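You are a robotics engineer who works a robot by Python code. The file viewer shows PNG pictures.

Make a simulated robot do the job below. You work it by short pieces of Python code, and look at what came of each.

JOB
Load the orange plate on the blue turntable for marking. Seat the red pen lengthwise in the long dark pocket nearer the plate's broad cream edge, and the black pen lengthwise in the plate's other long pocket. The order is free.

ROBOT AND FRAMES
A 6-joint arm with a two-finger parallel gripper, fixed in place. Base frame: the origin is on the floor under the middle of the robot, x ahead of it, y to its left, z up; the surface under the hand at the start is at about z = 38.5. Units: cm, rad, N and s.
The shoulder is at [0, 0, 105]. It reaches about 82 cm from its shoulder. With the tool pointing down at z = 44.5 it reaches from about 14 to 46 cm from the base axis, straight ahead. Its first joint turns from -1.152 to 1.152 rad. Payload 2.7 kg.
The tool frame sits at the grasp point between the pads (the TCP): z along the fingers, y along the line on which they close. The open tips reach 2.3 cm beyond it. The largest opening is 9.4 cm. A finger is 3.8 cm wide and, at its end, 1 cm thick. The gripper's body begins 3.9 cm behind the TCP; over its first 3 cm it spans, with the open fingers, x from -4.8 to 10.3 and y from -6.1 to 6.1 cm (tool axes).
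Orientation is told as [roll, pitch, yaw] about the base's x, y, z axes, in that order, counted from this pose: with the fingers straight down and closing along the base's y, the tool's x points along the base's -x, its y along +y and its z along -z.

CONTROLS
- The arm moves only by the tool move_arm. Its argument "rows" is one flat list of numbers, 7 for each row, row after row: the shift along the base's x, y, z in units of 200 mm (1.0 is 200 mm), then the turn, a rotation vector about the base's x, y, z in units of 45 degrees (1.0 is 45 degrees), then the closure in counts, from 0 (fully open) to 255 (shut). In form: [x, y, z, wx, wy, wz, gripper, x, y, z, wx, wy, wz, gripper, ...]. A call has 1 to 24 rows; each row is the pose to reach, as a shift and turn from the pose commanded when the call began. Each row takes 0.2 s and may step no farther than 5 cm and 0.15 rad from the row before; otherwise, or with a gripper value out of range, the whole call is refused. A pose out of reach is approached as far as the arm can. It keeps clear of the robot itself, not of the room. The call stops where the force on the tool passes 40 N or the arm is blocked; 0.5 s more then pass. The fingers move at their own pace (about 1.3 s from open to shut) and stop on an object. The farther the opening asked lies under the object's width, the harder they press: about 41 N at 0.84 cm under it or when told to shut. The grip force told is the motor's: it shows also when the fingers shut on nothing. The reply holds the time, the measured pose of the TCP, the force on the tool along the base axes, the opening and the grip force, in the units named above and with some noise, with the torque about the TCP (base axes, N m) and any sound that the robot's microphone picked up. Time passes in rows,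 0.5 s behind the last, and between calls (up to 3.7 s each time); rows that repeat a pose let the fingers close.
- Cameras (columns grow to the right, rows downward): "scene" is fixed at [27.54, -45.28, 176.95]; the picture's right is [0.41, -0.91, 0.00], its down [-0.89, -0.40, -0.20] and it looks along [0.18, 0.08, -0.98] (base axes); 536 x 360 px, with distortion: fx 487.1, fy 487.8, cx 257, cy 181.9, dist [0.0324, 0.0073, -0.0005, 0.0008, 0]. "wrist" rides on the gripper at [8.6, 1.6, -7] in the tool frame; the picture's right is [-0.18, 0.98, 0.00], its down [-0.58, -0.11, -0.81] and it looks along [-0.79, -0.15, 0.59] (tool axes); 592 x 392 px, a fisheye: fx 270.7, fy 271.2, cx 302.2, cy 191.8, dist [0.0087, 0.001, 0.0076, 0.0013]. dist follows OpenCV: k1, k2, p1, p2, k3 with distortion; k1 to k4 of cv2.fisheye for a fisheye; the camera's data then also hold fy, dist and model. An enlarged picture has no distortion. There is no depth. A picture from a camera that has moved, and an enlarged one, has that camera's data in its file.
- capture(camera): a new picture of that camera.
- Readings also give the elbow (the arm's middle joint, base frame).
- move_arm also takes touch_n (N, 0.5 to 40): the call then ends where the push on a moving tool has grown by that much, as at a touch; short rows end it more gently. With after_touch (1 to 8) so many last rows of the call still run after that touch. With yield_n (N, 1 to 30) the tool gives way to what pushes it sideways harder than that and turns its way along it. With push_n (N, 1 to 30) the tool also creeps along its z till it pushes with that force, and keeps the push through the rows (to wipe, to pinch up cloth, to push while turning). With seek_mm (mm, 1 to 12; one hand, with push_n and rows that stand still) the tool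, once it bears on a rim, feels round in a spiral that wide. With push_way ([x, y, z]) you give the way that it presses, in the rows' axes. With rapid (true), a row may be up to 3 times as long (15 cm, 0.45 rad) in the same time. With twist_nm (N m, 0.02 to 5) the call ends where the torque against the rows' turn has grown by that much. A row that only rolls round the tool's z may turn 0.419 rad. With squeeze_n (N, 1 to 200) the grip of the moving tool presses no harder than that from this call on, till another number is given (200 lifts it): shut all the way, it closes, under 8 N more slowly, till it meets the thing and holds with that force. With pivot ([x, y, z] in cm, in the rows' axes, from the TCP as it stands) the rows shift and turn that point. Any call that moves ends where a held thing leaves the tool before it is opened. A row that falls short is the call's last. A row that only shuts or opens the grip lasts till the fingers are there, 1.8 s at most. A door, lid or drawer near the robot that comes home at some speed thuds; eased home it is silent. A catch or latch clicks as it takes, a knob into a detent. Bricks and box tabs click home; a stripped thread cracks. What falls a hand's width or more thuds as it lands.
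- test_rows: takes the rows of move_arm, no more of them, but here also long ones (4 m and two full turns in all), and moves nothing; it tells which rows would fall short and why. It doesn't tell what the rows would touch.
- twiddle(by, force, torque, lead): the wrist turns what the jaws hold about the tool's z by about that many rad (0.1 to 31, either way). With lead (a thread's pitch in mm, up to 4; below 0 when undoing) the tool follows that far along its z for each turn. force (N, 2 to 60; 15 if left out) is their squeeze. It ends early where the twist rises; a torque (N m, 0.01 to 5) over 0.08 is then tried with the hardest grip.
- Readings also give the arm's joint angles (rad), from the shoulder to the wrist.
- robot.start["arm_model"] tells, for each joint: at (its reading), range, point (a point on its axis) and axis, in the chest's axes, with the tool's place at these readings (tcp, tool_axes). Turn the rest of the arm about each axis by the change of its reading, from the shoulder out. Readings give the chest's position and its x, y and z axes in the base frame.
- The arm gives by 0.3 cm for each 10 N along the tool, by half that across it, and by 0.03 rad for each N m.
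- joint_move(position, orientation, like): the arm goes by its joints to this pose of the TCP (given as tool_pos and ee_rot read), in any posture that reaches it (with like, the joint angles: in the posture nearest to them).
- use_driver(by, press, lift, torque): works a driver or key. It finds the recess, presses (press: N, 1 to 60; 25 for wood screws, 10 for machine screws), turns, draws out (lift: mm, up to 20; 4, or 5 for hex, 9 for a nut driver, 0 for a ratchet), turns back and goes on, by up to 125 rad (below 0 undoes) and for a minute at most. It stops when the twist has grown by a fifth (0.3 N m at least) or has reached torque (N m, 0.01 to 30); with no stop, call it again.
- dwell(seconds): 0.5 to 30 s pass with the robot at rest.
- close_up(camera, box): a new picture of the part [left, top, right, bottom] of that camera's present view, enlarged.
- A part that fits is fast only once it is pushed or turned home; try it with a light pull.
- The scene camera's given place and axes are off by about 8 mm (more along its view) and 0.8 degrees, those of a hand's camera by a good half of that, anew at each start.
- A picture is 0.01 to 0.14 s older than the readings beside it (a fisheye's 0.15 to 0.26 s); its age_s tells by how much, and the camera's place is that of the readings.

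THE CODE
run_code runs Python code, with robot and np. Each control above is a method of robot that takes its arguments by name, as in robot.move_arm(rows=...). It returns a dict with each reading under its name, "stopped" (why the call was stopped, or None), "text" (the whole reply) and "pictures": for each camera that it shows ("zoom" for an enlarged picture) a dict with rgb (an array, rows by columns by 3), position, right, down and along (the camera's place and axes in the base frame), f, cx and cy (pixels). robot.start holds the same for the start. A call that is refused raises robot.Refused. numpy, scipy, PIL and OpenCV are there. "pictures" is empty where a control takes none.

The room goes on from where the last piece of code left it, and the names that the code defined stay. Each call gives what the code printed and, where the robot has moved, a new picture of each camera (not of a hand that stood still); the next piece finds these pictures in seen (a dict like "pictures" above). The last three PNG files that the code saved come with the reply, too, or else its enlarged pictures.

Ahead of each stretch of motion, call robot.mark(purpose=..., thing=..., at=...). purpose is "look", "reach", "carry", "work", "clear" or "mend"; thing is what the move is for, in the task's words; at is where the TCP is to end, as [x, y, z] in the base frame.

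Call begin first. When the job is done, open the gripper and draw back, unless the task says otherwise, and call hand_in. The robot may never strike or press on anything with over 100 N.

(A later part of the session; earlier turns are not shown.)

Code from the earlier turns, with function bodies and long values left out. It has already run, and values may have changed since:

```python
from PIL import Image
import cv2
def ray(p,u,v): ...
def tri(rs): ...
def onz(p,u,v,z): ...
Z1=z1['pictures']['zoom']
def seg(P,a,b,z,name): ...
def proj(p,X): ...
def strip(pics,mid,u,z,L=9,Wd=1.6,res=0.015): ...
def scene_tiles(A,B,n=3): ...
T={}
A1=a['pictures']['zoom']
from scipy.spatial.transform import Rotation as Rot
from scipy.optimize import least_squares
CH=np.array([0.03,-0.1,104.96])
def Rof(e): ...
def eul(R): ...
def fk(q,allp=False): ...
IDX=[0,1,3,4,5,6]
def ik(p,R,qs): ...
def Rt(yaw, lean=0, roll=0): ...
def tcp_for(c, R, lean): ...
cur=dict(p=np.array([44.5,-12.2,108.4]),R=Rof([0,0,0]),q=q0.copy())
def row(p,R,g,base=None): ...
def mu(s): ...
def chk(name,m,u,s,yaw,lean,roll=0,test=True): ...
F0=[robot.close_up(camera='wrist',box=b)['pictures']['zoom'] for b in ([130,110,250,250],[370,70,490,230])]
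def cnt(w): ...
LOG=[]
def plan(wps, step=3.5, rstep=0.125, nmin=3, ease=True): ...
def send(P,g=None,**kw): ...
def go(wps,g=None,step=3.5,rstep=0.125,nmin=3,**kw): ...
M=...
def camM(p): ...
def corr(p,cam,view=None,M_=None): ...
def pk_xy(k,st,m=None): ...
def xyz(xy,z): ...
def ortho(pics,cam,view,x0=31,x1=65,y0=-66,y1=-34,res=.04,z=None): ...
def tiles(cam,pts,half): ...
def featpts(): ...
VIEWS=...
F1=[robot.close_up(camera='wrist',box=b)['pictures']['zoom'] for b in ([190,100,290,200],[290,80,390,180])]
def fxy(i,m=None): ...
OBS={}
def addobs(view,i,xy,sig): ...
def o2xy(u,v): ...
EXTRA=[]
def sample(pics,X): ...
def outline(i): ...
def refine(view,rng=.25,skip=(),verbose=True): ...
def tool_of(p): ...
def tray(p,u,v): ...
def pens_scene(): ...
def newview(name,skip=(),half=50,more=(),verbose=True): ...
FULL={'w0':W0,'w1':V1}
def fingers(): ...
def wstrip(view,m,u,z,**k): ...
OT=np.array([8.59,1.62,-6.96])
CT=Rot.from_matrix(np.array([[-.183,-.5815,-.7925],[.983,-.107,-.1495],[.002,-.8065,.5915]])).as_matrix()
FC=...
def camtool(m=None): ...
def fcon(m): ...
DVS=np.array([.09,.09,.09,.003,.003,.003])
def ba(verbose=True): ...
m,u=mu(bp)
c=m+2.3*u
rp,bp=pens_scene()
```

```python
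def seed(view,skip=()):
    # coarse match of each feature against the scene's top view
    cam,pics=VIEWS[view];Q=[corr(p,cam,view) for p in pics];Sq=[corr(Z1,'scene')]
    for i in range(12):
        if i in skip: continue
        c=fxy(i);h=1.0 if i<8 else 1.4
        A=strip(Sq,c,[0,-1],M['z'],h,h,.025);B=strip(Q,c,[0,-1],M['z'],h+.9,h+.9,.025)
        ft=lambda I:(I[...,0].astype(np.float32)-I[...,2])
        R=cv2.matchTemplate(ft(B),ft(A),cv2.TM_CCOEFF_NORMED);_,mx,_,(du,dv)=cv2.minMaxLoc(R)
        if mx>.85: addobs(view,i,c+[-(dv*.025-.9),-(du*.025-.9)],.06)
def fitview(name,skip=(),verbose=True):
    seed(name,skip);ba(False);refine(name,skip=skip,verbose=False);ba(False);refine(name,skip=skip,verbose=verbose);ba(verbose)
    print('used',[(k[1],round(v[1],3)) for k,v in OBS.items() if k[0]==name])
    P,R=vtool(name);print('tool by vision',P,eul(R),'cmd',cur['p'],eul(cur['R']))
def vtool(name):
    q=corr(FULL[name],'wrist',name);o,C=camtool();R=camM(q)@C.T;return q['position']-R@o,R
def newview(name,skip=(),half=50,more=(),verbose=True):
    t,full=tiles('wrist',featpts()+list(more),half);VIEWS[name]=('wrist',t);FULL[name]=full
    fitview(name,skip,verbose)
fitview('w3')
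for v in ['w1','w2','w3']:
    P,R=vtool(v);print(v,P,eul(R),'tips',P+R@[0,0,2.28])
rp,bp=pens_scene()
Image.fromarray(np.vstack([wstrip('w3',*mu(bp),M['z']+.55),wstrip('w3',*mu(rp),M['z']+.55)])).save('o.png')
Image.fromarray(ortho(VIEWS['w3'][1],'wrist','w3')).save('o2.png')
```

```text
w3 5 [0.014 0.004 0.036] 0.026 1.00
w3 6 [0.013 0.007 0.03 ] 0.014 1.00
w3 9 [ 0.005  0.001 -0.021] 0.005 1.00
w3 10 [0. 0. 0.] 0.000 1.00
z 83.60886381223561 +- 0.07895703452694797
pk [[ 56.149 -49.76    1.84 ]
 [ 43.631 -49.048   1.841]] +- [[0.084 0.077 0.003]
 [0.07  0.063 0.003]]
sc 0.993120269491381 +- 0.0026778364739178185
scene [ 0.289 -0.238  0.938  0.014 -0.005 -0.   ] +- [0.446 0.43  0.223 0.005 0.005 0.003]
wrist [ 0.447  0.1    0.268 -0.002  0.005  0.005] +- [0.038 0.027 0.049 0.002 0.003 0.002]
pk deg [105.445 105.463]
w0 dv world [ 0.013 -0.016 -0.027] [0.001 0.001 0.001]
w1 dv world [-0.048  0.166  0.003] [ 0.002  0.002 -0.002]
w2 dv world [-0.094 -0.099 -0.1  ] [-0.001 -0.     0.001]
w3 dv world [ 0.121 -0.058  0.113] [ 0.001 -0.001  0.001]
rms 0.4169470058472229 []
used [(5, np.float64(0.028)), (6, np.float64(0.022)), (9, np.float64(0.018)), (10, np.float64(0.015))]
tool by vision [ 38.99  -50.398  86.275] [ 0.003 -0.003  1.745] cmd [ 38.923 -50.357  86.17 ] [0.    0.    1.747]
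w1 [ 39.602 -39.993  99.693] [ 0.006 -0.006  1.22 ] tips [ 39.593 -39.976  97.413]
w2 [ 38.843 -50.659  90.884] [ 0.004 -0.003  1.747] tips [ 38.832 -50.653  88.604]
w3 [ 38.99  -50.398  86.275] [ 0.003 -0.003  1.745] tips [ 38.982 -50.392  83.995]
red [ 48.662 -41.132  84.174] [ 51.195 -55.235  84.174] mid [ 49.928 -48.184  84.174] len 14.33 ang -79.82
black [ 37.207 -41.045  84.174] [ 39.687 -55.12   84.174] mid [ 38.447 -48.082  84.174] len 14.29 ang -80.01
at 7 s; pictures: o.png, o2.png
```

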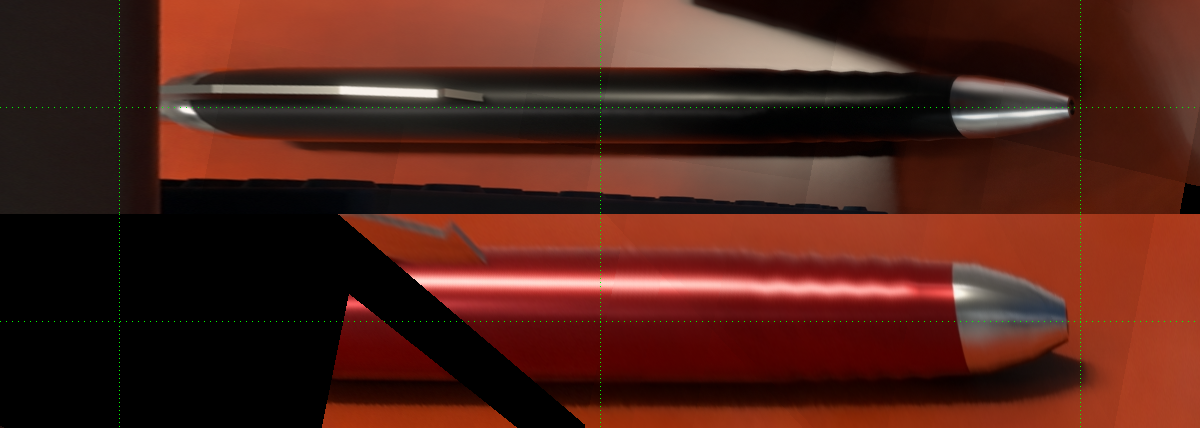

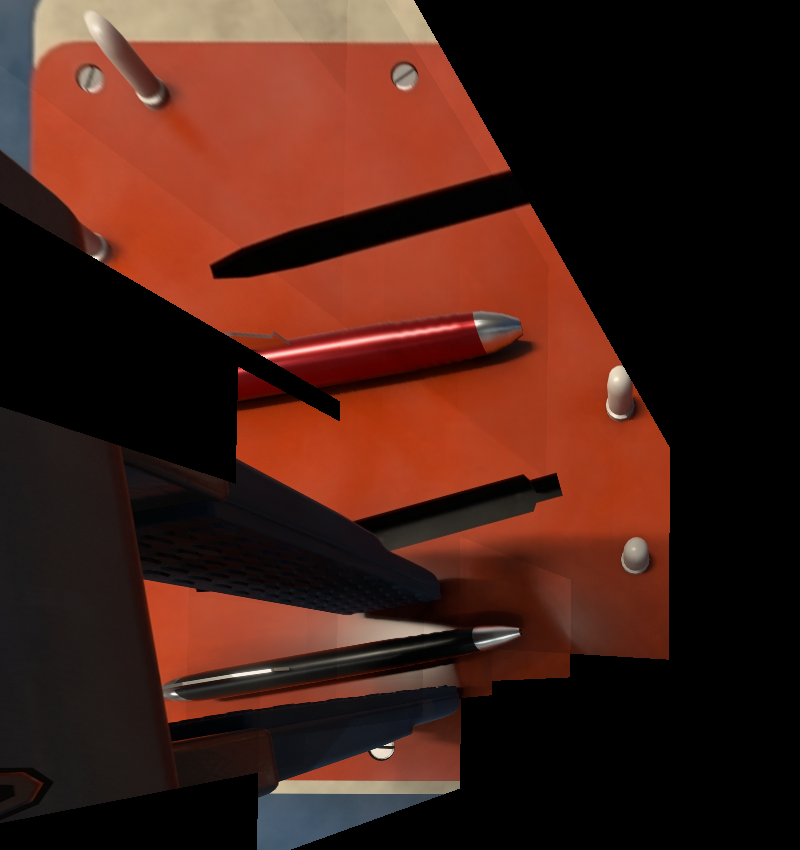

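```python
s=cur['s']+[-.1,0,-.2,-.1,0,0]
robot.mark(purpose='reach',thing='black pen',at=[float(x) for x in s[:3]])
r=send([s,s],[cur['g'],255],squeeze_n=20)
print(r['text'])
```

```text
{'time_s': 8.9, 'tool_pos': [38.82, -50.3, 86.01], 'ee_rot': [0.0, 0.0, 1.749], 'contact_force': [-1.0, 0.9, 3.2], 'gripper_width': 1.01, 'finger_force': 20.0, 'joint angles': [0.838, 1.344, 0.0, 0.506, 0.0, 1.29, -2.585]}
cmd [ 38.823 -50.357  85.97 ] [0.    0.    1.745]
time_s: 8.9
tool_pos: [38.82, -50.3, 86.01]
ee_rot: [0.0, 0.0, 1.749]
contact_force: [-1.0, 0.9, 3.2]
ft_torque: [-0.01, -0.01, -0.03]
gripper_width: 1.01
finger_force: 20.0
joint angles: [0.838, 1.344, 0.0, 0.506, 0.0, 1.29, -2.585]
elbow: [21.34, -23.6, 109.55]
joints allow a turn about the tool's z of: [5.585, -0.349]
chest position: [0.03, -0.1, 104.96]
chest axes: [[1.0, 0.0, 0.0], [0.0, 1.0, 0.0], [0.0, 0.0, 1.0]]
at 9 s; pictures: scene, wrist
```

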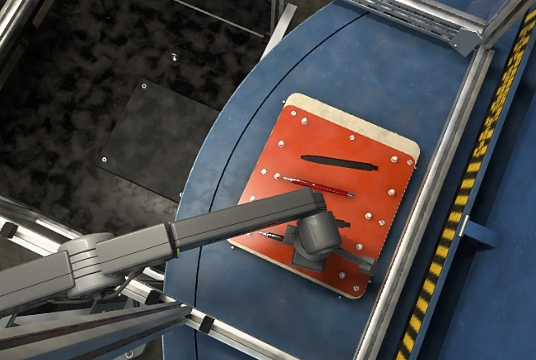

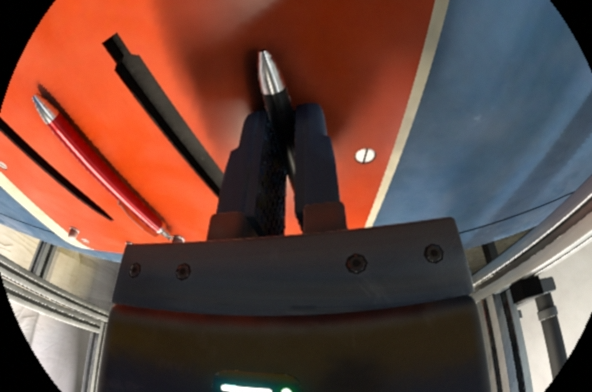

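```python
m,u=mu(bp)
newview('w4',more=[m+s*u for s in (0,3.5,7)],verbose=False)
def tstrip(pics,z=1.95,lean=0,c=(0,0),L=9):
    # view of the held pen in a hand-fixed level frame (z = depth of the pen's axis under the TCP)
    o,C=camtool();R=Rt(180,lean);Q=[]
    for p in pics:
        q=dict(p);A=R@C;q.update(position=R@o,right=A[:,0],down=A[:,1],along=A[:,2]);Q.append(q)
    im=strip(Q,c,[1,0],-z,L=L).copy();h,w=im.shape[:2];im[h//2,::6]=[0,255,0]
    for s in range(-int(L)+1,int(L)): im[::(3 if s==0 else 10),int(w/2+s/.015)]=[0,255,0]
    return im
def hand_pic(box=[215,30,345,240]): return [robot.close_up(camera='wrist',box=box)['pictures']['zoom']]
H4=hand_pic()
P,R=vtool('w4');sb=(P+R@[0,0,1.95]-m)@u;print('s',sb,'pen axis under tcp',P[2]-M['z']-.55)
tg=pk_xy(1,[sb/M['sc'],0]);yaw=np.degrees(M['pk'][1,2])-180
s0=cur['s'].copy()
v=np.r_[0,.25,.65,np.ones(19),.7,.3];fa=np.cumsum(v)/v.sum()
dz=np.interp(np.arange(24),[0,1,2,3,4,19,20,21,22,23],[.7,2,3.2,3.8,4,4,3.7,3.1,2.3,1.8])
Pth=[np.r_[s0[:2]+(tg-s0[:2])*f,s0[2]+z,s0[3]+(yaw-s0[3])*f,0,0] for f,z in zip(fa,dz)]
print(np.radians(np.abs(np.diff([p[3] for p in Pth])).max()))
robot.mark(purpose='carry',thing='black pen',at=[float(tg[0]),float(tg[1]),85.9])
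r=send(Pth,255)
H5=hand_pic()
newview('w5')
Image.fromarray(np.vstack([tstrip(H4),tstrip(H5)])).save('o.png')
Image.fromarray(ortho(VIEWS['w5'][1],'wrist','w5')).save('o2.png')
```

```text
used [(1, np.float64(0.018)), (5, np.float64(0.03)), (6, np.float64(0.022)), (9, np.float64(0.019)), (10, np.float64(0.016))]
tool by vision [ 38.814 -50.387  85.987] [0.001 0.001 1.746] cmd [ 38.823 -50.357  85.97 ] [0.    0.    1.745]
s 2.3350407885380586 pen axis under tcp 1.8036031969371293
0.14572726518988732
{'time_s': 14.1, 'tool_pos': [43.05, -46.72, 87.76], 'ee_rot': [0.002, -0.005, -1.298], 'contact_force': [-0.5, 0.3, -0.3], 'gripper_width': 1.01, 'finger_force': 19.3, 'joint angles': [0.75, 1.304, 0.0, 0.536, -0.002, 1.299, 0.55]}
cmd [ 43.031 -46.765  87.77 ] [ 0.   0.  -1.3]
w5 1 [-0.001  0.002  0.026] 0.006 1.00
w5 6 [-0.004  0.002  0.026] 0.009 1.00
w5 9 [ 0.006 -0.009 -0.   ] 0.004 1.00
w5 11 [0.004 0.006 0.005] 0.001 0.98
z 83.64466637958995 +- 0.06232542311954939
pk [[ 56.185 -49.719   1.841]
 [ 43.679 -49.017   1.841]] +- [[0.064 0.062 0.003]
 [0.05  0.047 0.003]]
sc 0.992052849684359 +- 0.002435745357275588
scene [ 0.288 -0.25   1.02   0.014 -0.005 -0.001] +- [0.435 0.415 0.215 0.004 0.005 0.003]
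wrist [ 0.427  0.097  0.271 -0.002  0.007  0.004] +- [0.033 0.024 0.044 0.001 0.002 0.002]
pk deg [105.484 105.499]
w0 dv world [ 0.033 -0.018 -0.025] [ 0.     0.001 -0.   ]
w1 dv world [-0.012  0.192  0.015] [ 0.002  0.001 -0.003]
w2 dv world [-0.053 -0.063 -0.077] [-0.002 -0.001 -0.   ]
w3 dv world [ 0.163 -0.023  0.141] [ 0.001 -0.002  0.   ]
w4 dv world [-0.042 -0.074 -0.001] [-0.     0.001  0.001]
w5 dv world [-0.058  0.003 -0.043] [-0.001  0.001  0.003]
rms 0.3961634685564509 []
used [(1, np.float64(0.018)), (6, np.float64(0.02)), (9, np.float64(0.017)), (11, np.float64(0.015))]
tool by vision [ 42.987 -46.74   87.73 ] [ 0.004 -0.005 -1.298] cmd [ 43.031 -46.765  87.77 ] [ 0.   0.  -1.3]
at 14 s; pictures: scene, wrist, o.png, o2.png
```

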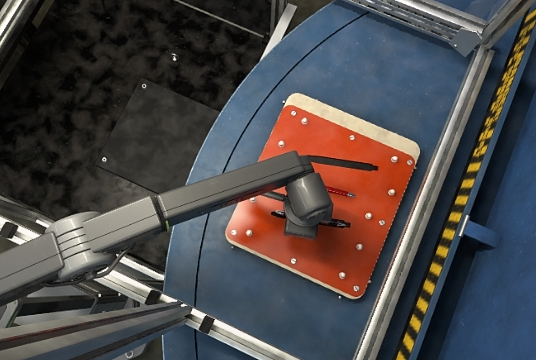

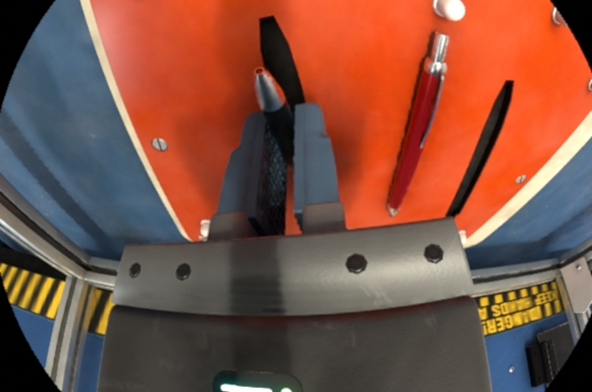

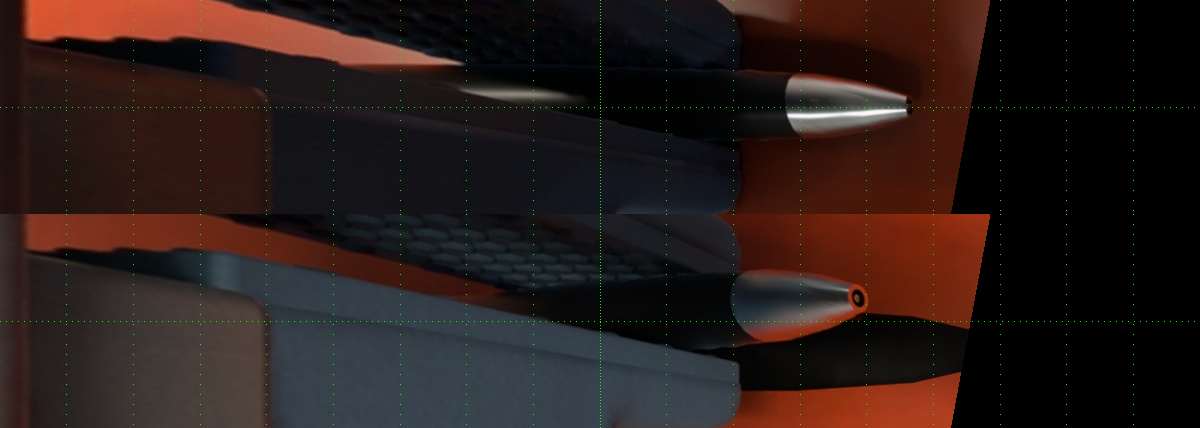

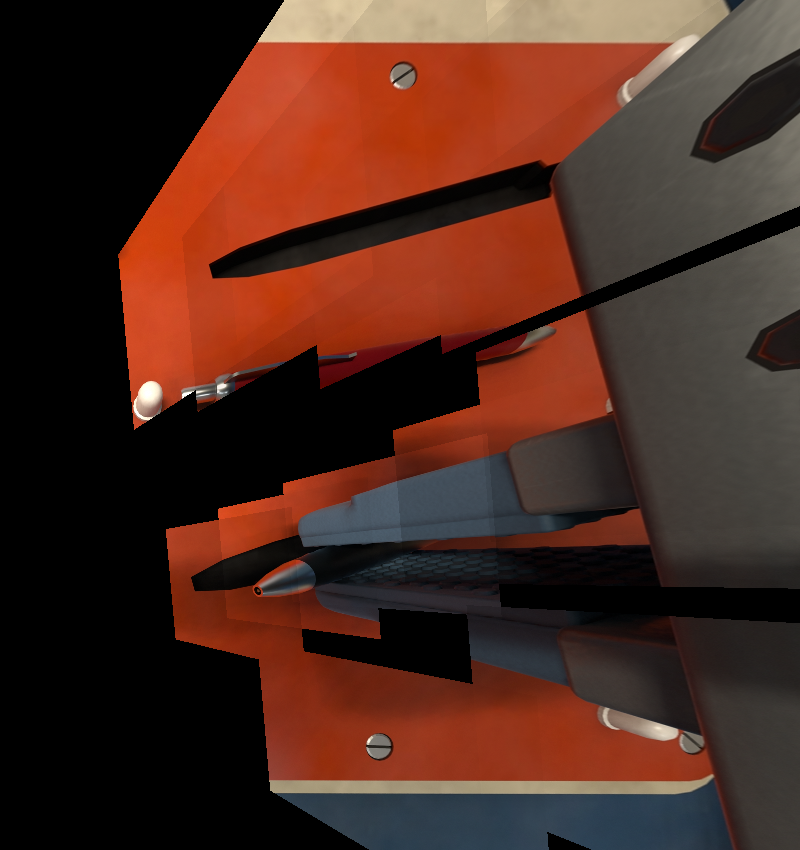

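```python
a=robot.close_up(camera='scene',box=[300,180,375,240])['pictures']['zoom'];SA=a
Image.fromarray(a['rgb']).resize((1072,714),Image.LANCZOS).save('s1.png')
o,C=camtool()
def tp(x,y,z=1.95):
    # point of the hand strip -> its place in the fingers' mid plane
    X=np.array([x,y,z]);d=X-o;return o+d*(-o[1]/d[1])
print('cam',o)
print(tp((909-600)*.015,(106-106.7)*.015),tp((857-600)*.015,(298-214-106.7)*.015))
k=1;mk=xyz(M['pk'][k,:2],M['z']);uk=np.array([np.cos(M['pk'][k,2]),np.sin(M['pk'][k,2]),0])
rp,bp=pens_scene()
VIEWS_s=VIEWS['s']
def sstrip(pics,m,u,z,**kw):
    im=strip([corr(p,'scene') for p in pics],m,u,z,**kw).copy();h,w=im.shape[:2];im[h//2,::6]=[0,255,0]
    for s in (-7.15,0,7.15): im[::4,int(w/2+s/.015)]=[0,255,0]
    return im
Image.fromarray(np.vstack([sstrip([a],mk,uk,M['z']),sstrip(T['bk'],mk,uk,M['z']),sstrip([a],*mu(rp),M['z']+.55),sstrip(T['rp'],*mu(rp),M['z']+.55)])).save('o.png')
Image.fromarray(np.hstack([H4[0]['rgb'],H5[0]['rgb']])).save('h.png')
```

```text
cam [ 8.24   1.989 -6.877]
[4.654 0.    1.904] [4.496 0.    0.66 ]
red [ 48.698 -41.107  84.21 ] [ 51.239 -55.191  84.21 ] mid [ 49.969 -48.149  84.21 ] len 14.31 ang -79.77
black [ 37.256 -41.028  84.21 ] [ 39.744 -55.084  84.21 ] mid [ 38.5   -48.056  84.21 ] len 14.27 ang -79.96
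at 14 s; pictures: s1.png, o.png, h.png
```

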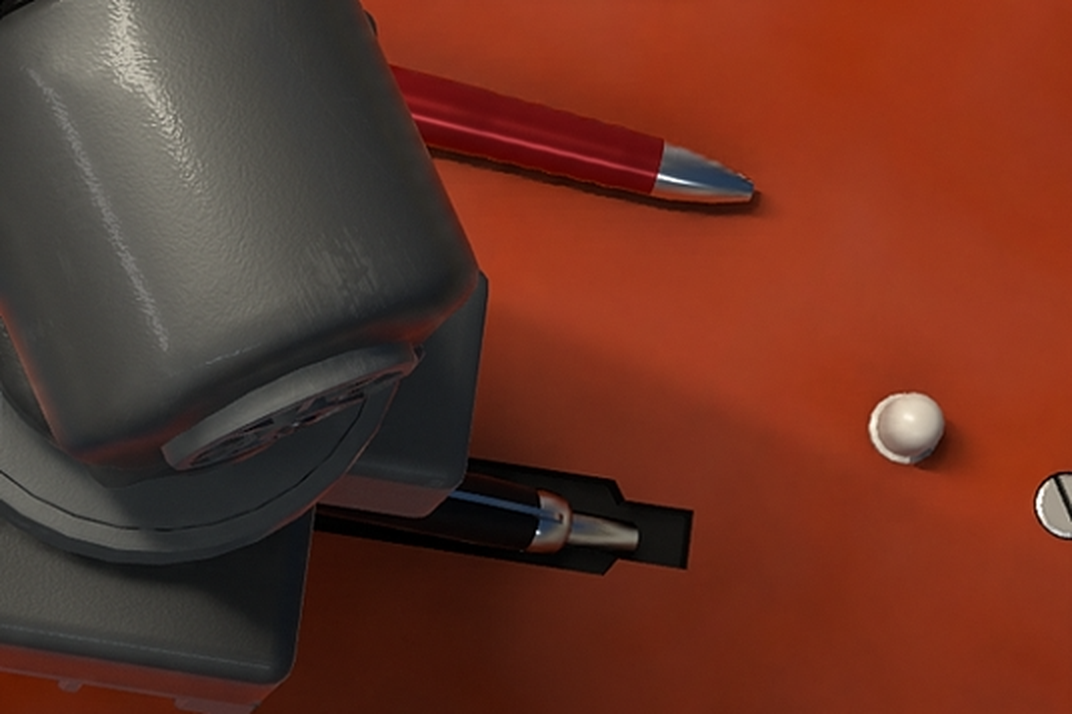

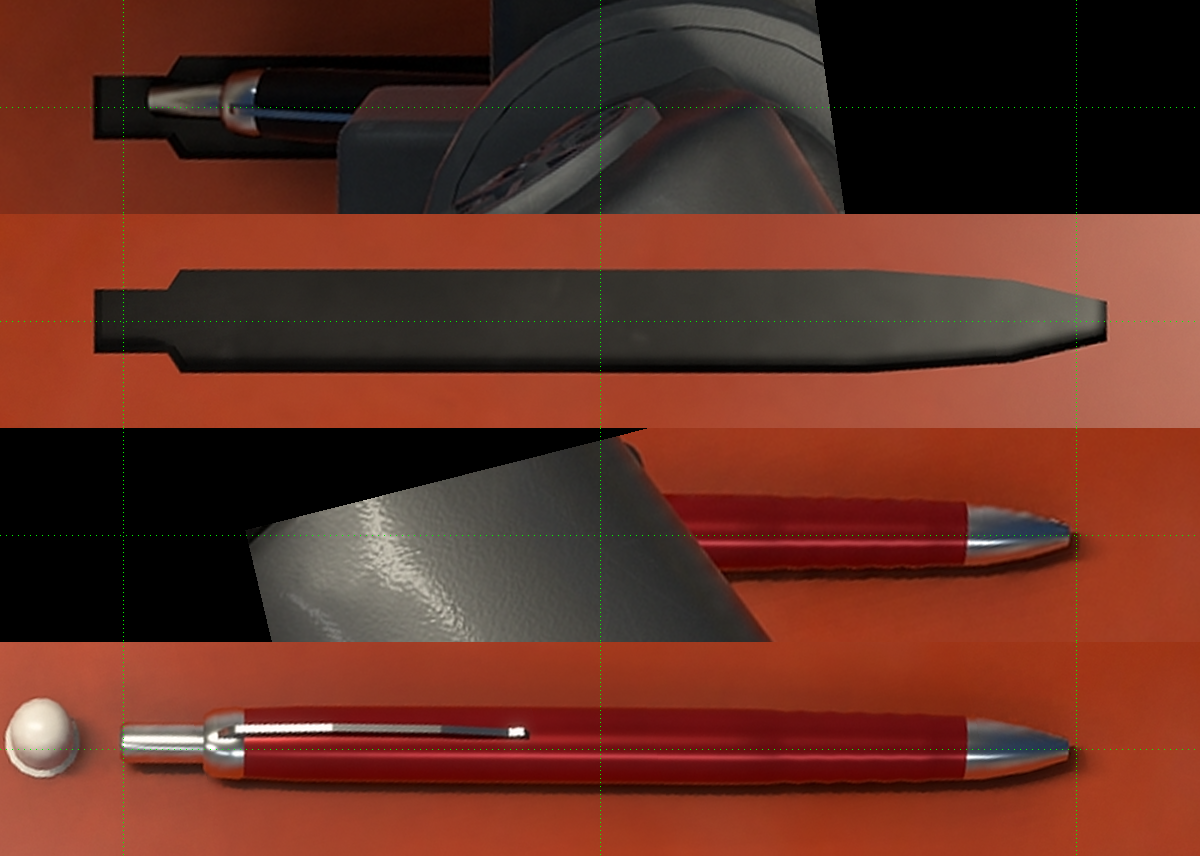

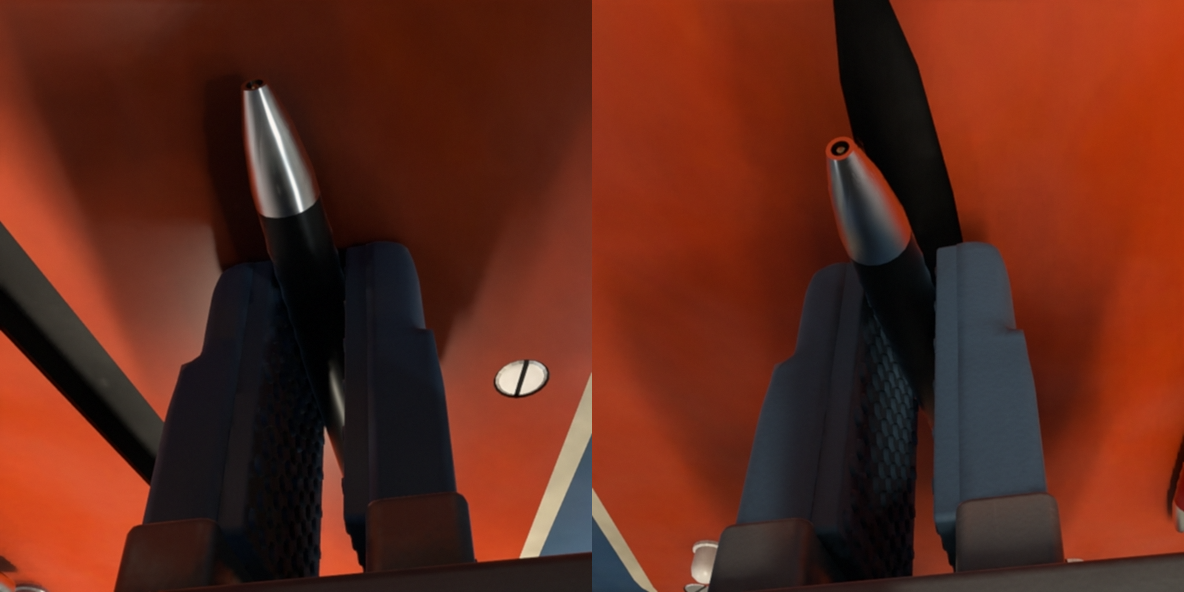

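```python
s=cur['s'].copy();s[:3]=[43.06,-46.72,86.02]
robot.mark(purpose='carry',thing='black pen',at=[float(x) for x in s[:3]])
r=go([s],step=.5,touch_n=6)
H6=hand_pic()
newview('w6',verbose=False)
a=robot.close_up(camera='scene',box=[265,185,365,245])['pictures']['zoom']
Image.fromarray(np.vstack([tstrip(H6),sstrip([a],mk,uk,M['z']),wstrip('w6',mk,uk,M['z'])])).save('o.png')
```

```text
{'time_s': 15.9, 'tool_pos': [43.04, -46.73, 86.13], 'ee_rot': [0.0, -0.013, -1.3], 'contact_force': [-0.5, -0.1, 2.7], 'gripper_width': 1.01, 'finger_force': 19.4, 'joint angles': [0.747, 1.326, 0.0, 0.543, -0.007, 1.262, 0.555]}
cmd [ 43.06 -46.72  86.02] [ 0.   0.  -1.3]
used [(1, np.float64(0.019)), (6, np.float64(0.019)), (9, np.float64(0.018))]
tool by vision [ 43.121 -46.711  86.178] [ 0.001 -0.014 -1.302] cmd [ 43.06 -46.72  86.02] [ 0.   0.  -1.3]
at 16 s; pictures: scene, wrist, o.png
```

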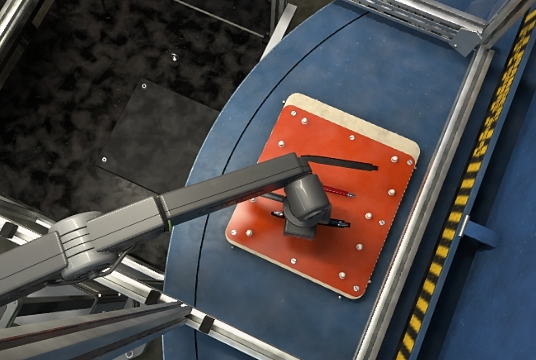

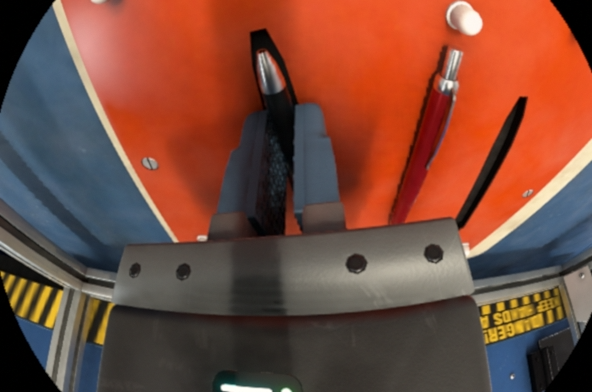

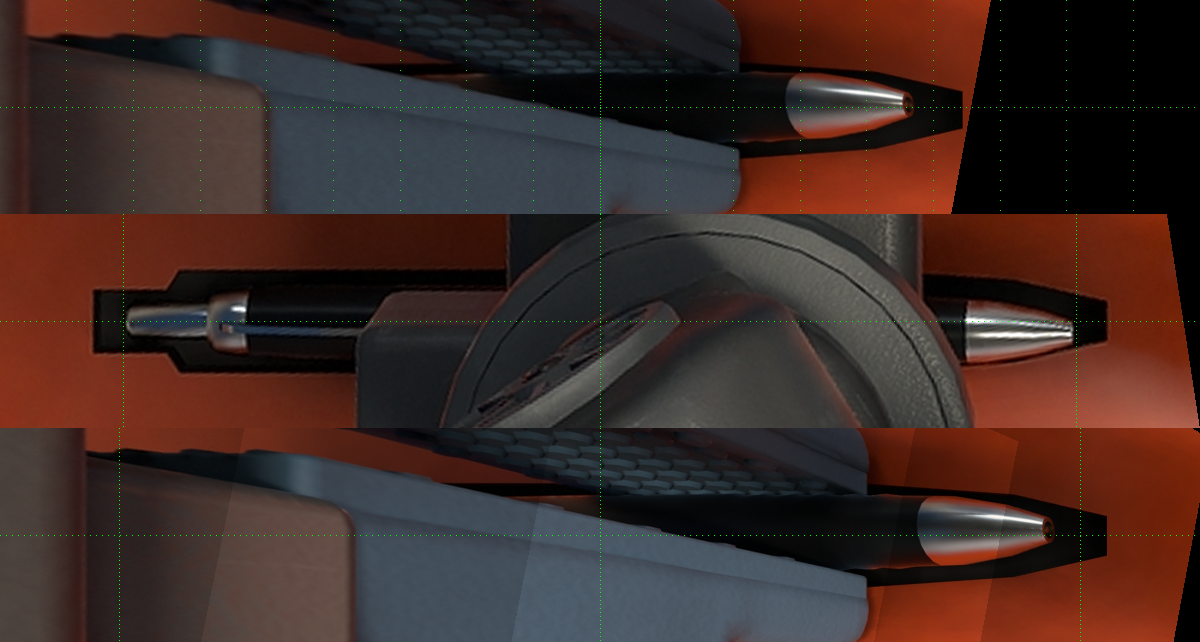

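```python
print(LOG[-1]['ft_torque'])
robot.mark(purpose='clear',thing='black pen',at=[float(x) for x in cur['p']+[0,0,.1]])
r=send([cur['s']+[0,0,.1,0,0,0]],cnt(2.8))
H7=hand_pic([215,15,345,240])
newview('w7',verbose=False,skip=(10,11))
a=robot.close_up(camera='scene',box=[265,185,365,245])['pictures']['zoom']
Image.fromarray(np.vstack([sstrip([a],mk,uk,M['z']),wstrip('w7',mk,uk,M['z']),wstrip('w7',mk,uk,M['z']-.2)])).save('o.png')
Image.fromarray(H7[0]['rgb']).save('h.png')
```

```text
[-0.21, -0.02, -0.04]
{'time_s': 16.7, 'tool_pos': [43.08, -46.6, 86.12], 'ee_rot': [-0.001, -0.005, -1.299], 'contact_force': [-0.9, 0.1, 0.0], 'gripper_width': 2.82, 'finger_force': 0.0, 'joint angles': [0.747, 1.332, 0.0, 0.532, -0.003, 1.274, 0.553]}
cmd [ 43.06 -46.72  86.12] [ 0.   0.  -1.3]
used [(1, np.float64(0.018)), (6, np.float64(0.021)), (9, np.float64(0.016))]
tool by vision [ 43.057 -46.638  86.031] [ 0.002 -0.005 -1.3  ] cmd [ 43.06 -46.72  86.12] [ 0.   0.  -1.3]
at 17 s; pictures: scene, wrist, o.png, h.png
```

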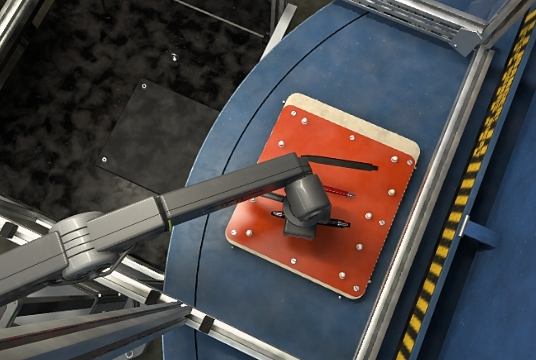

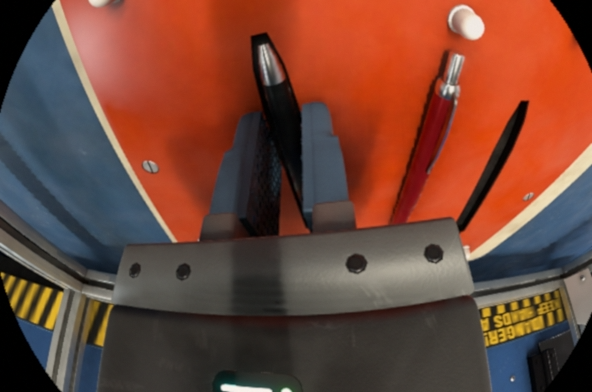

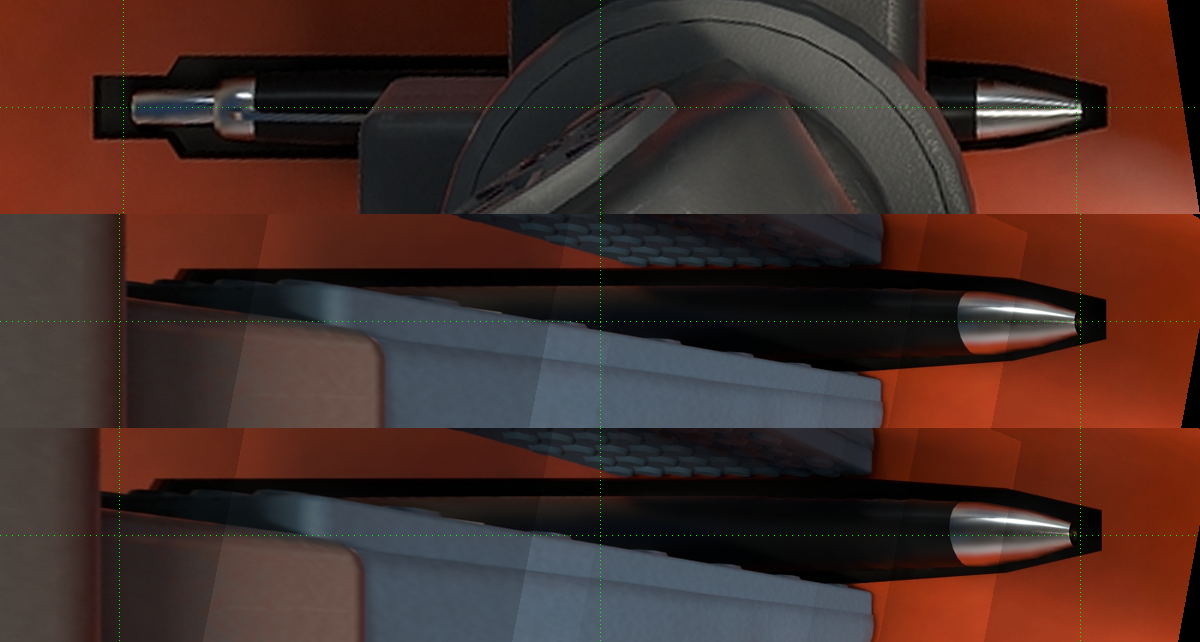

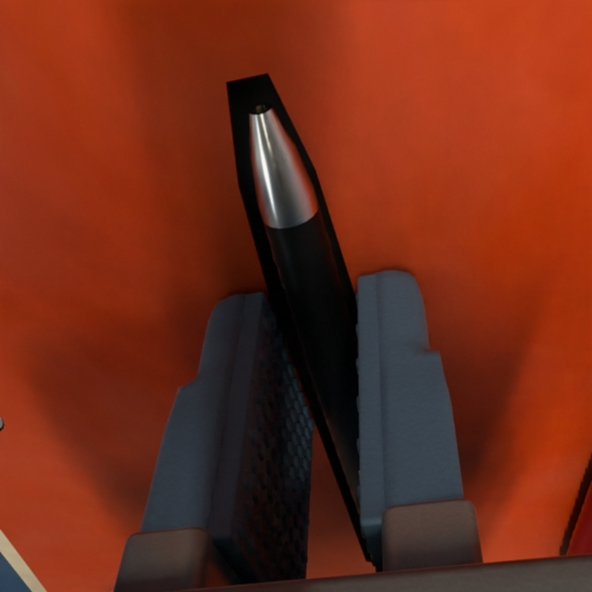

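```python
Zc=corr(Z1,'scene')
PEG=np.array([onz(Zc,u,v,M['z']+.7)[:2] for u,v in [(235,58.5),(197,95.5),(191,147.5),(151,185),(145,239),(381,120.5),(376,174.5),(339,212.5),(324,262.5),(296,308.5)]]);print(PEG)
# peg height from the stretched image in the w2 top view
q=corr(FULL['w2'],'wrist','w2');b=o2xy(84,240);t_=o2xy(33,200);oc=q['position']
print('peg h',(oc[2]-M['z'])*(1-np.linalg.norm(b-oc[:2])/np.linalg.norm(t_-oc[:2])))
POST=onz(corr(A1,'scene'),705/2,481/2,87)[:2];print('post',POST)
def pose(c,yaw,lean,h):
    R=Rt(yaw,lean);p=np.r_[c[:2],M['z']+h]-R@[1.88*np.sign(lean),0,2.3];return np.r_[p,yaw,lean,0]
def uz(a): return np.array([np.cos(np.radians(a)),np.sin(np.radians(a)),0])
def show(P,q=None,every=1):
    q=cur['q'] if q is None else q
    for i,s in enumerate(P):
        q,e=ik(s[:3],Rt(*s[3:]),q)
        if i%every==0 or i==len(P)-1: print(np.round(s,1),np.round(q[IDX],2),'err %.2f'%e,'post %.1f'%(-(POST-CH[:2])@[np.sin(q[0]),np.cos(q[0])]))
    return q
rp,bp=pens_scene();mr,ur=mu(rp);yr=np.degrees(np.arctan2(ur[1],ur[0]))
ms=np.array([38.9,-43.2,0]);ys=82
mk0=xyz(M['pk'][0,:2],M['z']);yk=np.degrees(M['pk'][0,2])
for L in (25,27,29):
    show([pose(mr-.35*ur,yr,L,h) for h in (0,3)],[.65,1.3,0,.66,-.36,.9,.93])
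    show([pose(ms-.35*uz(ys),ys,L,h) for h in (0,3)],[.88,1.2,0,.72,.34,1.45,-2.3])
for L,s in ((45,2),(47,1.2),(48,1.2),(50,1),(52,.5)):
    print(L,s);show([pose(mk0+s*uz(yk),yk,-L,h) for h in (0,3)],[.58,1.3,0,.8,-1,.6,-1.66])
show([pose(ms+1.2*uz(ys),ys,-48,0)],[.6,.9,0,1.6,-1.2,.7,-.9])
```

```text
[[ 60.951 -40.238]
 [ 54.771 -37.929]
 [ 48.614 -39.877]
 [ 42.55  -37.438]
 [ 36.497 -39.444]
 [ 60.998 -59.166]
 [ 54.627 -60.994]
 [ 48.643 -58.707]
 [ 42.549 -59.284]
 [ 36.416 -58.336]]
peg h 1.2124253536261687
post [ 19.976 -33.274]
red [ 48.693 -41.112  84.19 ] [ 51.235 -55.203  84.19 ] mid [ 49.964 -48.158  84.19 ] len 14.32 ang -79.77
black [ 37.247 -41.033  84.19 ] [ 39.735 -55.094  84.19 ] mid [ 38.491 -48.064  84.19 ] len 14.28 ang -79.97
[ 50.  -48.5  86.5 -79.8  25.    0. ] [ 0.63  1.38  0.52 -0.37  0.95  0.93] err 0.00 post 15.0
[ 50.  -48.5  89.5 -79.8  25.    0. ] [ 0.63  1.33  0.53 -0.36  0.98  0.92] err 0.00 post 15.0
[ 39.  -42.8  86.5  82.   25.    0. ] [ 0.85  1.31  0.57  0.33  1.56 -2.33] err 0.00 post 7.0
[ 39.  -42.8  89.5  82.   25.    0. ] [ 0.85  1.25  0.58  0.33  1.6  -2.32] err 0.00 post 7.0
[ 50.  -48.4  86.5 -79.8  27.    0. ] [ 0.63  1.34  0.62 -0.42  0.87  0.99] err 0.00 post 15.2
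[ 50.  -48.4  89.5 -79.8  27.    0. ] [ 0.63  1.28  0.63 -0.41  0.91  0.97] err 0.00 post 15.2
[ 38.9 -42.9  86.5  82.   27.    0. ] [ 0.86  1.35  0.49  0.35  1.62 -2.33] err 0.00 post 6.7
[ 38.9 -42.9  89.5  82.   27.    0. ] [ 0.86  1.29  0.51  0.35  1.66 -2.31] err 0.00 post 6.7
[ 50.  -48.3  86.5 -79.8  29.    0. ] [ 0.62  1.31  0.71 -0.48  0.81  1.05] err 0.00 post 15.4
[ 50.  -48.3  89.5 -79.8  29.    0. ] [ 0.62  1.25  0.71 -0.47  0.85  1.02] err 0.00 post 15.4
[ 38.9 -43.   86.5  82.   29.    0. ] [ 0.86  1.4   0.4   0.37  1.69 -2.32] err 0.00 post 6.4
[ 38.9 -43.   89.5  82.   29.    0. ] [ 0.86  1.34  0.42  0.38  1.72 -2.3 ] err 0.00 post 6.4
45 2
[ 55.6 -47.5  86.6 105.5 -45.    0. ] [ 0.55  1.38  0.69 -0.91  0.65 -1.76] err 0.00 post 17.8
[ 55.6 -47.5  89.6 105.5 -45.    0. ] [ 0.55  1.32  0.72 -0.88  0.68 -1.81] err 0.00 post 17.9
47 1.2
[ 55.8 -48.2  86.6 105.5 -47.    0. ] [ 0.56  1.41  0.65 -0.96  0.65 -1.74] err 0.00 post 17.6
[ 55.8 -48.2  89.6 105.5 -47.    0. ] [ 0.56  1.34  0.69 -0.93  0.67 -1.77] err 0.00 post 17.7
48 1.2
[ 55.7 -48.1  86.6 105.5 -48.    0. ] [ 0.56  1.4   0.69 -1.01  0.63 -1.68] err 0.00 post 17.6
[ 55.7 -48.1  89.6 105.5 -48.    0. ] [ 0.56  1.33  0.72 -0.98  0.65 -1.72] err 0.00 post 17.6
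50 1
[ 55.8 -48.2  86.5 105.5 -50.    0. ] [ 0.56  1.39  0.73 -1.11  0.61 -1.59] err 0.00 post 17.4
[ 55.8 -48.2  89.5 105.5 -50.    0. ] [ 0.56  1.32  0.76 -1.07  0.63 -1.63] err 0.00 post 17.5
52 0.5
[ 55.9 -48.6  86.5 105.5 -52.    0. ] [ 0.57  1.4   0.72 -1.18  0.61 -1.53] err 0.00 post 17.3
[ 55.9 -48.6  89.5 105.5 -52.    0. ] [ 0.56  1.33  0.76 -1.14  0.62 -1.57] err 0.00 post 17.4
[ 39.1 -41.6  86.6  82.  -48.    0. ] [ 0.61  0.93  1.69 -1.5   0.73 -0.74] err 0.00 post 15.9
at 17 s; pictures: none, as the robot has not moved
```

```python
cg=mr-.45*ur
G1=pose(cg,yr,25,0.25)
s0=cur['s'].copy()
w1_=s0+[0,0,2.0,0,2,0]
w2_=pose(cg,yr,25,2.2)
mid=(w1_+w2_)/2+[0,0,1.0,0,0,0]
P=plan([w1_,mid,w2_,G1],step=1.6,rstep=.11)
show(P)
robot.mark(purpose='reach',thing='red pen',at=[float(x) for x in G1[:3]])
r=send(P,cnt(2.8))
newview('w8',verbose=False,skip=(10,11),more=[mr+s*ur for s in (-7,-3.5,0)])
def corner(view,sg): P,R=vtool(view);return P+R@[1.88*sg,0,2.3]
rp,bp=pens_scene();mr,ur=mu(rp);nr=np.array([-ur[1],ur[0],0])
cc=corner('w8',1);print('corner',(cc-mr)@ur,(cc-mr)@nr,cc[2]-M['z'])
Image.fromarray(np.vstack([wstrip('w8',mr,ur,M['z']+.55)])).save('o.png')
```

```text
[ 43.1 -46.7  86.6 -74.5   0.2   0. ] [ 0.75  1.32  0.54 -0.    1.28  0.55] err 0.00 post 10.7
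[ 43.1 -46.7  87.6 -74.5   1.    0. ] [ 0.75  1.29  0.58 -0.01  1.26  0.56] err 0.00 post 10.8
[ 43.7 -46.9  88.7 -75.    4.8   0. ] [ 0.73  1.23  0.65 -0.05  1.19  0.59] err 0.00 post 11.4
[ 45.  -47.2  89.2 -76.    8.9   0. ] [ 0.71  1.24  0.64 -0.1   1.14  0.65] err 0.00 post 12.1
[ 46.4 -47.5  89.4 -77.   13.1   0. ] [ 0.69  1.25  0.62 -0.16  1.09  0.72] err 0.00 post 12.9
[ 47.8 -47.9  89.3 -78.1  17.7   0. ] [ 0.67  1.27  0.61 -0.23  1.03  0.79] err 0.00 post 13.8
[ 49.2 -48.2  89.1 -79.2  22.3   0. ] [ 0.64  1.3   0.58 -0.31  0.99  0.88] err 0.00 post 14.6
[ 50.  -48.4  88.2 -79.8  25.    0. ] [ 0.63  1.34  0.55 -0.36  0.96  0.93] err 0.00 post 15.0
[ 50.  -48.4  87.2 -79.8  25.    0. ] [ 0.63  1.36  0.54 -0.37  0.95  0.93] err 0.00 post 15.0
[ 50.  -48.4  86.8 -79.8  25.    0. ] [ 0.63  1.37  0.54 -0.37  0.94  0.94] err 0.00 post 15.0
{'time_s': 19.0, 'tool_pos': [50.13, -48.41, 86.75], 'ee_rot': [-0.003, -0.437, -1.393], 'contact_force': [1.1, -0.3, 0.5], 'gripper_width': 2.82, 'finger_force': 0.1, 'joint angles': [0.63, 1.375, 0.0, 0.529, -0.37, 0.948, 0.937]}
cmd [ 50.014 -48.435  86.754] [ 0.    -0.436 -1.392]
used [(1, np.float64(0.021)), (6, np.float64(0.02)), (8, np.float64(0.018)), (9, np.float64(0.017))]
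tool by vision [ 50.024 -48.324  86.733] [ 0.001 -0.436 -1.394] cmd [ 50.014 -48.435  86.754] [ 0.    -0.436 -1.392]
red [ 48.679 -41.106  84.18 ] [ 51.22  -55.193  84.18 ] mid [ 49.95 -48.15  84.18] len 14.31 ang -79.77
black [ 37.237 -41.026  84.18 ] [ 39.724 -55.086  84.18 ] mid [ 38.48  -48.056  84.18 ] len 14.28 ang -79.97
corner -0.5496445535756534 0.04462036066408446 0.23990319991074216
at 19 s; pictures: scene, wrist, o.png
```

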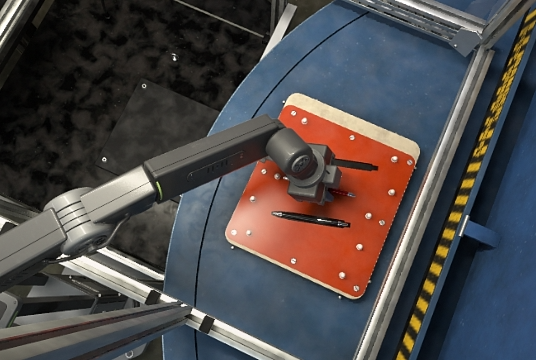

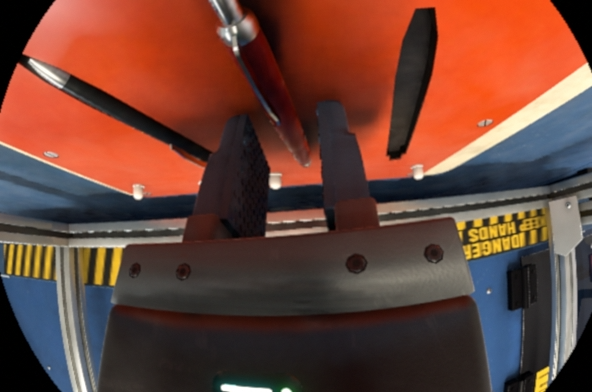

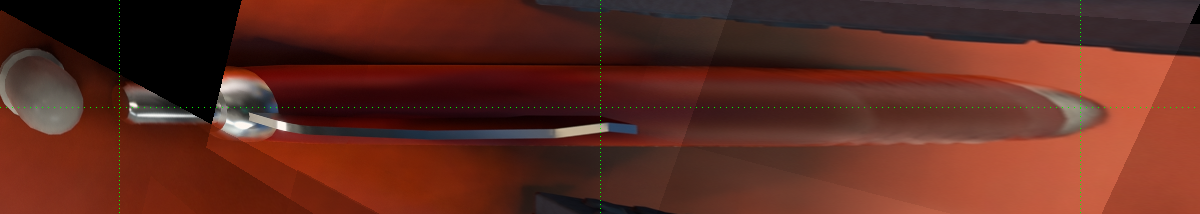

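```python
s=cur['s']+[-.03,-.03,-.22,0,0,0]
robot.mark(purpose='reach',thing='red pen',at=[float(x) for x in s[:3]])
r=send([s,s],[cur['g'],255],squeeze_n=20);print(r['ft_torque'])
newview('w9',verbose=False,skip=(10,11),more=[mr+s*ur for s in (-7,-3.5,0)])
H9=hand_pic([180,0,360,180])
cc=corner('w9',1);print('corner',(cc-mr)@ur,(cc-mr)@nr,cc[2]-M['z'])
Image.fromarray(np.vstack([wstrip('w9',mr,ur,M['z']+.55)])).save('o.png')
Image.fromarray(H9[0]['rgb']).save('h.png')
# plan the carry
sg1=(cc-mr)@ur
G2=pose(ms+sg1*uz(ys),ys,25,0);G2[2]=cur['s'][2]+.35
s0=cur['s'].copy()
v=np.r_[0,.2,.6,np.ones(18),.7,.35,.05];fa=np.cumsum(v)/v.sum()
dz=np.interp(np.arange(24),[0,1,2,3,19,20,21,22,23],[.6,1.8,2.7,3,3,2.6,1.8,.9,.35])
Pth=[np.r_[s0[:2]+(G2[:2]-s0[:2])*f**1.3,s0[2]+z,s0[3]+(ys-s0[3])*f,25,0] for f,z in zip(fa,dz)]
print(np.radians(np.abs(np.diff([p[3] for p in Pth])).max()));show(Pth)
```

```text
{'time_s': 20.5, 'tool_pos': [49.99, -48.48, 86.78], 'ee_rot': [-0.002, -0.437, -1.393], 'contact_force': [-1.3, 0.8, 3.3], 'gripper_width': 1.02, 'finger_force': 19.6, 'joint angles': [0.632, 1.377, 0.0, 0.525, -0.367, 0.946, 0.934]}
cmd [ 49.984 -48.465  86.534] [ 0.    -0.436 -1.392]
[0.07, 0.02, 0.02]
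used [(1, np.float64(0.024)), (6, np.float64(0.02)), (8, np.float64(0.016)), (9, np.float64(0.017))]
tool by vision [ 49.941 -48.453  86.547] [ 0.003 -0.435 -1.394] cmd [ 49.984 -48.465  86.534] [ 0.    -0.436 -1.392]
corner -0.4389899537434439 -0.055420016120628114 0.051732611562371744
0.14188459315976343
[ 50.  -48.5  87.1 -79.8  25.    0. ] [ 0.63  1.36  0.54 -0.37  0.94  0.93] err 0.00 post 15.0
[ 50.  -48.5  88.3 -78.1  25.    0. ] [ 0.63  1.32  0.58 -0.36  0.94  0.9 ] err 0.00 post 14.9
[ 49.8 -48.4  89.2 -73.3  25.    0. ] [ 0.64  1.27  0.66 -0.33  0.89  0.81] err 0.00 post 14.7
[ 49.5 -48.2  89.5 -65.1  25.    0. ] [ 0.65  1.21  0.75 -0.28  0.81  0.64] err 0.00 post 14.2
[ 49.1 -48.   89.5 -57.   25.    0. ] [ 0.67  1.17  0.82 -0.2   0.74  0.44] err 0.00 post 13.6
[ 48.7 -47.8  89.5 -48.9  25.    0. ] [ 0.69  1.14  0.86 -0.11  0.71  0.23] err 0.00 post 13.0
[ 48.2 -47.6  89.5 -40.8  25.    0. ] [ 0.71  1.12  0.89 -0.    0.69  0.01] err 0.00 post 12.3
[ 47.8 -47.3  89.5 -32.6  25.    0. ] [ 0.73  1.11  0.9   0.1   0.7  -0.22] err 0.00 post 11.6
[ 47.2 -47.1  89.5 -24.5  25.    0. ] [ 0.75  1.1   0.9   0.2   0.73 -0.44] err 0.00 post 10.8
[ 46.7 -46.8  89.5 -16.4  25.    0. ] [ 0.77  1.1   0.89  0.28  0.78 -0.65] err 0.00 post 10.1
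[ 46.2 -46.5  89.5  -8.2  25.    0. ] [ 0.79  1.1   0.88  0.35  0.83 -0.84] err 0.00 post 9.4
[ 45.6 -46.3  89.5  -0.1  25.    0. ] [ 0.8   1.11  0.86  0.4   0.9  -1.01] err 0.00 post 8.7
[ 45.  -46.   89.5   8.   25.    0. ] [ 0.82  1.12  0.83  0.43  0.97 -1.17] err 0.00 post 8.1
[ 44.4 -45.6  89.5  16.2  25.    0. ] [ 0.83  1.13  0.8   0.45  1.05 -1.31] err 0.00 post 7.6
[ 43.8 -45.3  89.5  24.3  25.    0. ] [ 0.84  1.15  0.77  0.46  1.13 -1.45] err 0.00 post 7.2
[ 43.1 -45.   89.5  32.4  25.    0. ] [ 0.85  1.17  0.73  0.46  1.21 -1.58] err 0.00 post 6.8
[ 42.5 -44.7  89.5  40.5  25.    0. ] [ 0.86  1.19  0.69  0.46  1.29 -1.7 ] err 0.00 post 6.6
[ 41.8 -44.3  89.5  48.7  25.    0. ] [ 0.86  1.21  0.65  0.44  1.36 -1.82] err 0.00 post 6.5
[ 41.1 -44.   89.5  56.8  25.    0. ] [ 0.86  1.23  0.62  0.42  1.44 -1.94] err 0.00 post 6.5
[ 40.4 -43.7  89.5  64.9  25.    0. ] [ 0.86  1.24  0.59  0.4   1.5  -2.06] err 0.00 post 6.6
[ 39.7 -43.3  89.1  73.1  25.    0. ] [ 0.86  1.26  0.57  0.37  1.55 -2.18] err 0.00 post 6.7
[ 39.2 -43.1  88.3  78.7  25.    0. ] [ 0.85  1.28  0.57  0.34  1.57 -2.27] err 0.00 post 6.8
[ 39.  -42.9  87.4  81.6  25.    0. ] [ 0.85  1.29  0.57  0.33  1.57 -2.32] err 0.00 post 6.9
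[ 38.9 -42.9  86.9  82.   25.    0. ] [ 0.85  1.3   0.56  0.33  1.57 -2.33] err 0.00 post 6.9
at 21 s; pictures: scene, wrist, o.png, h.png
```

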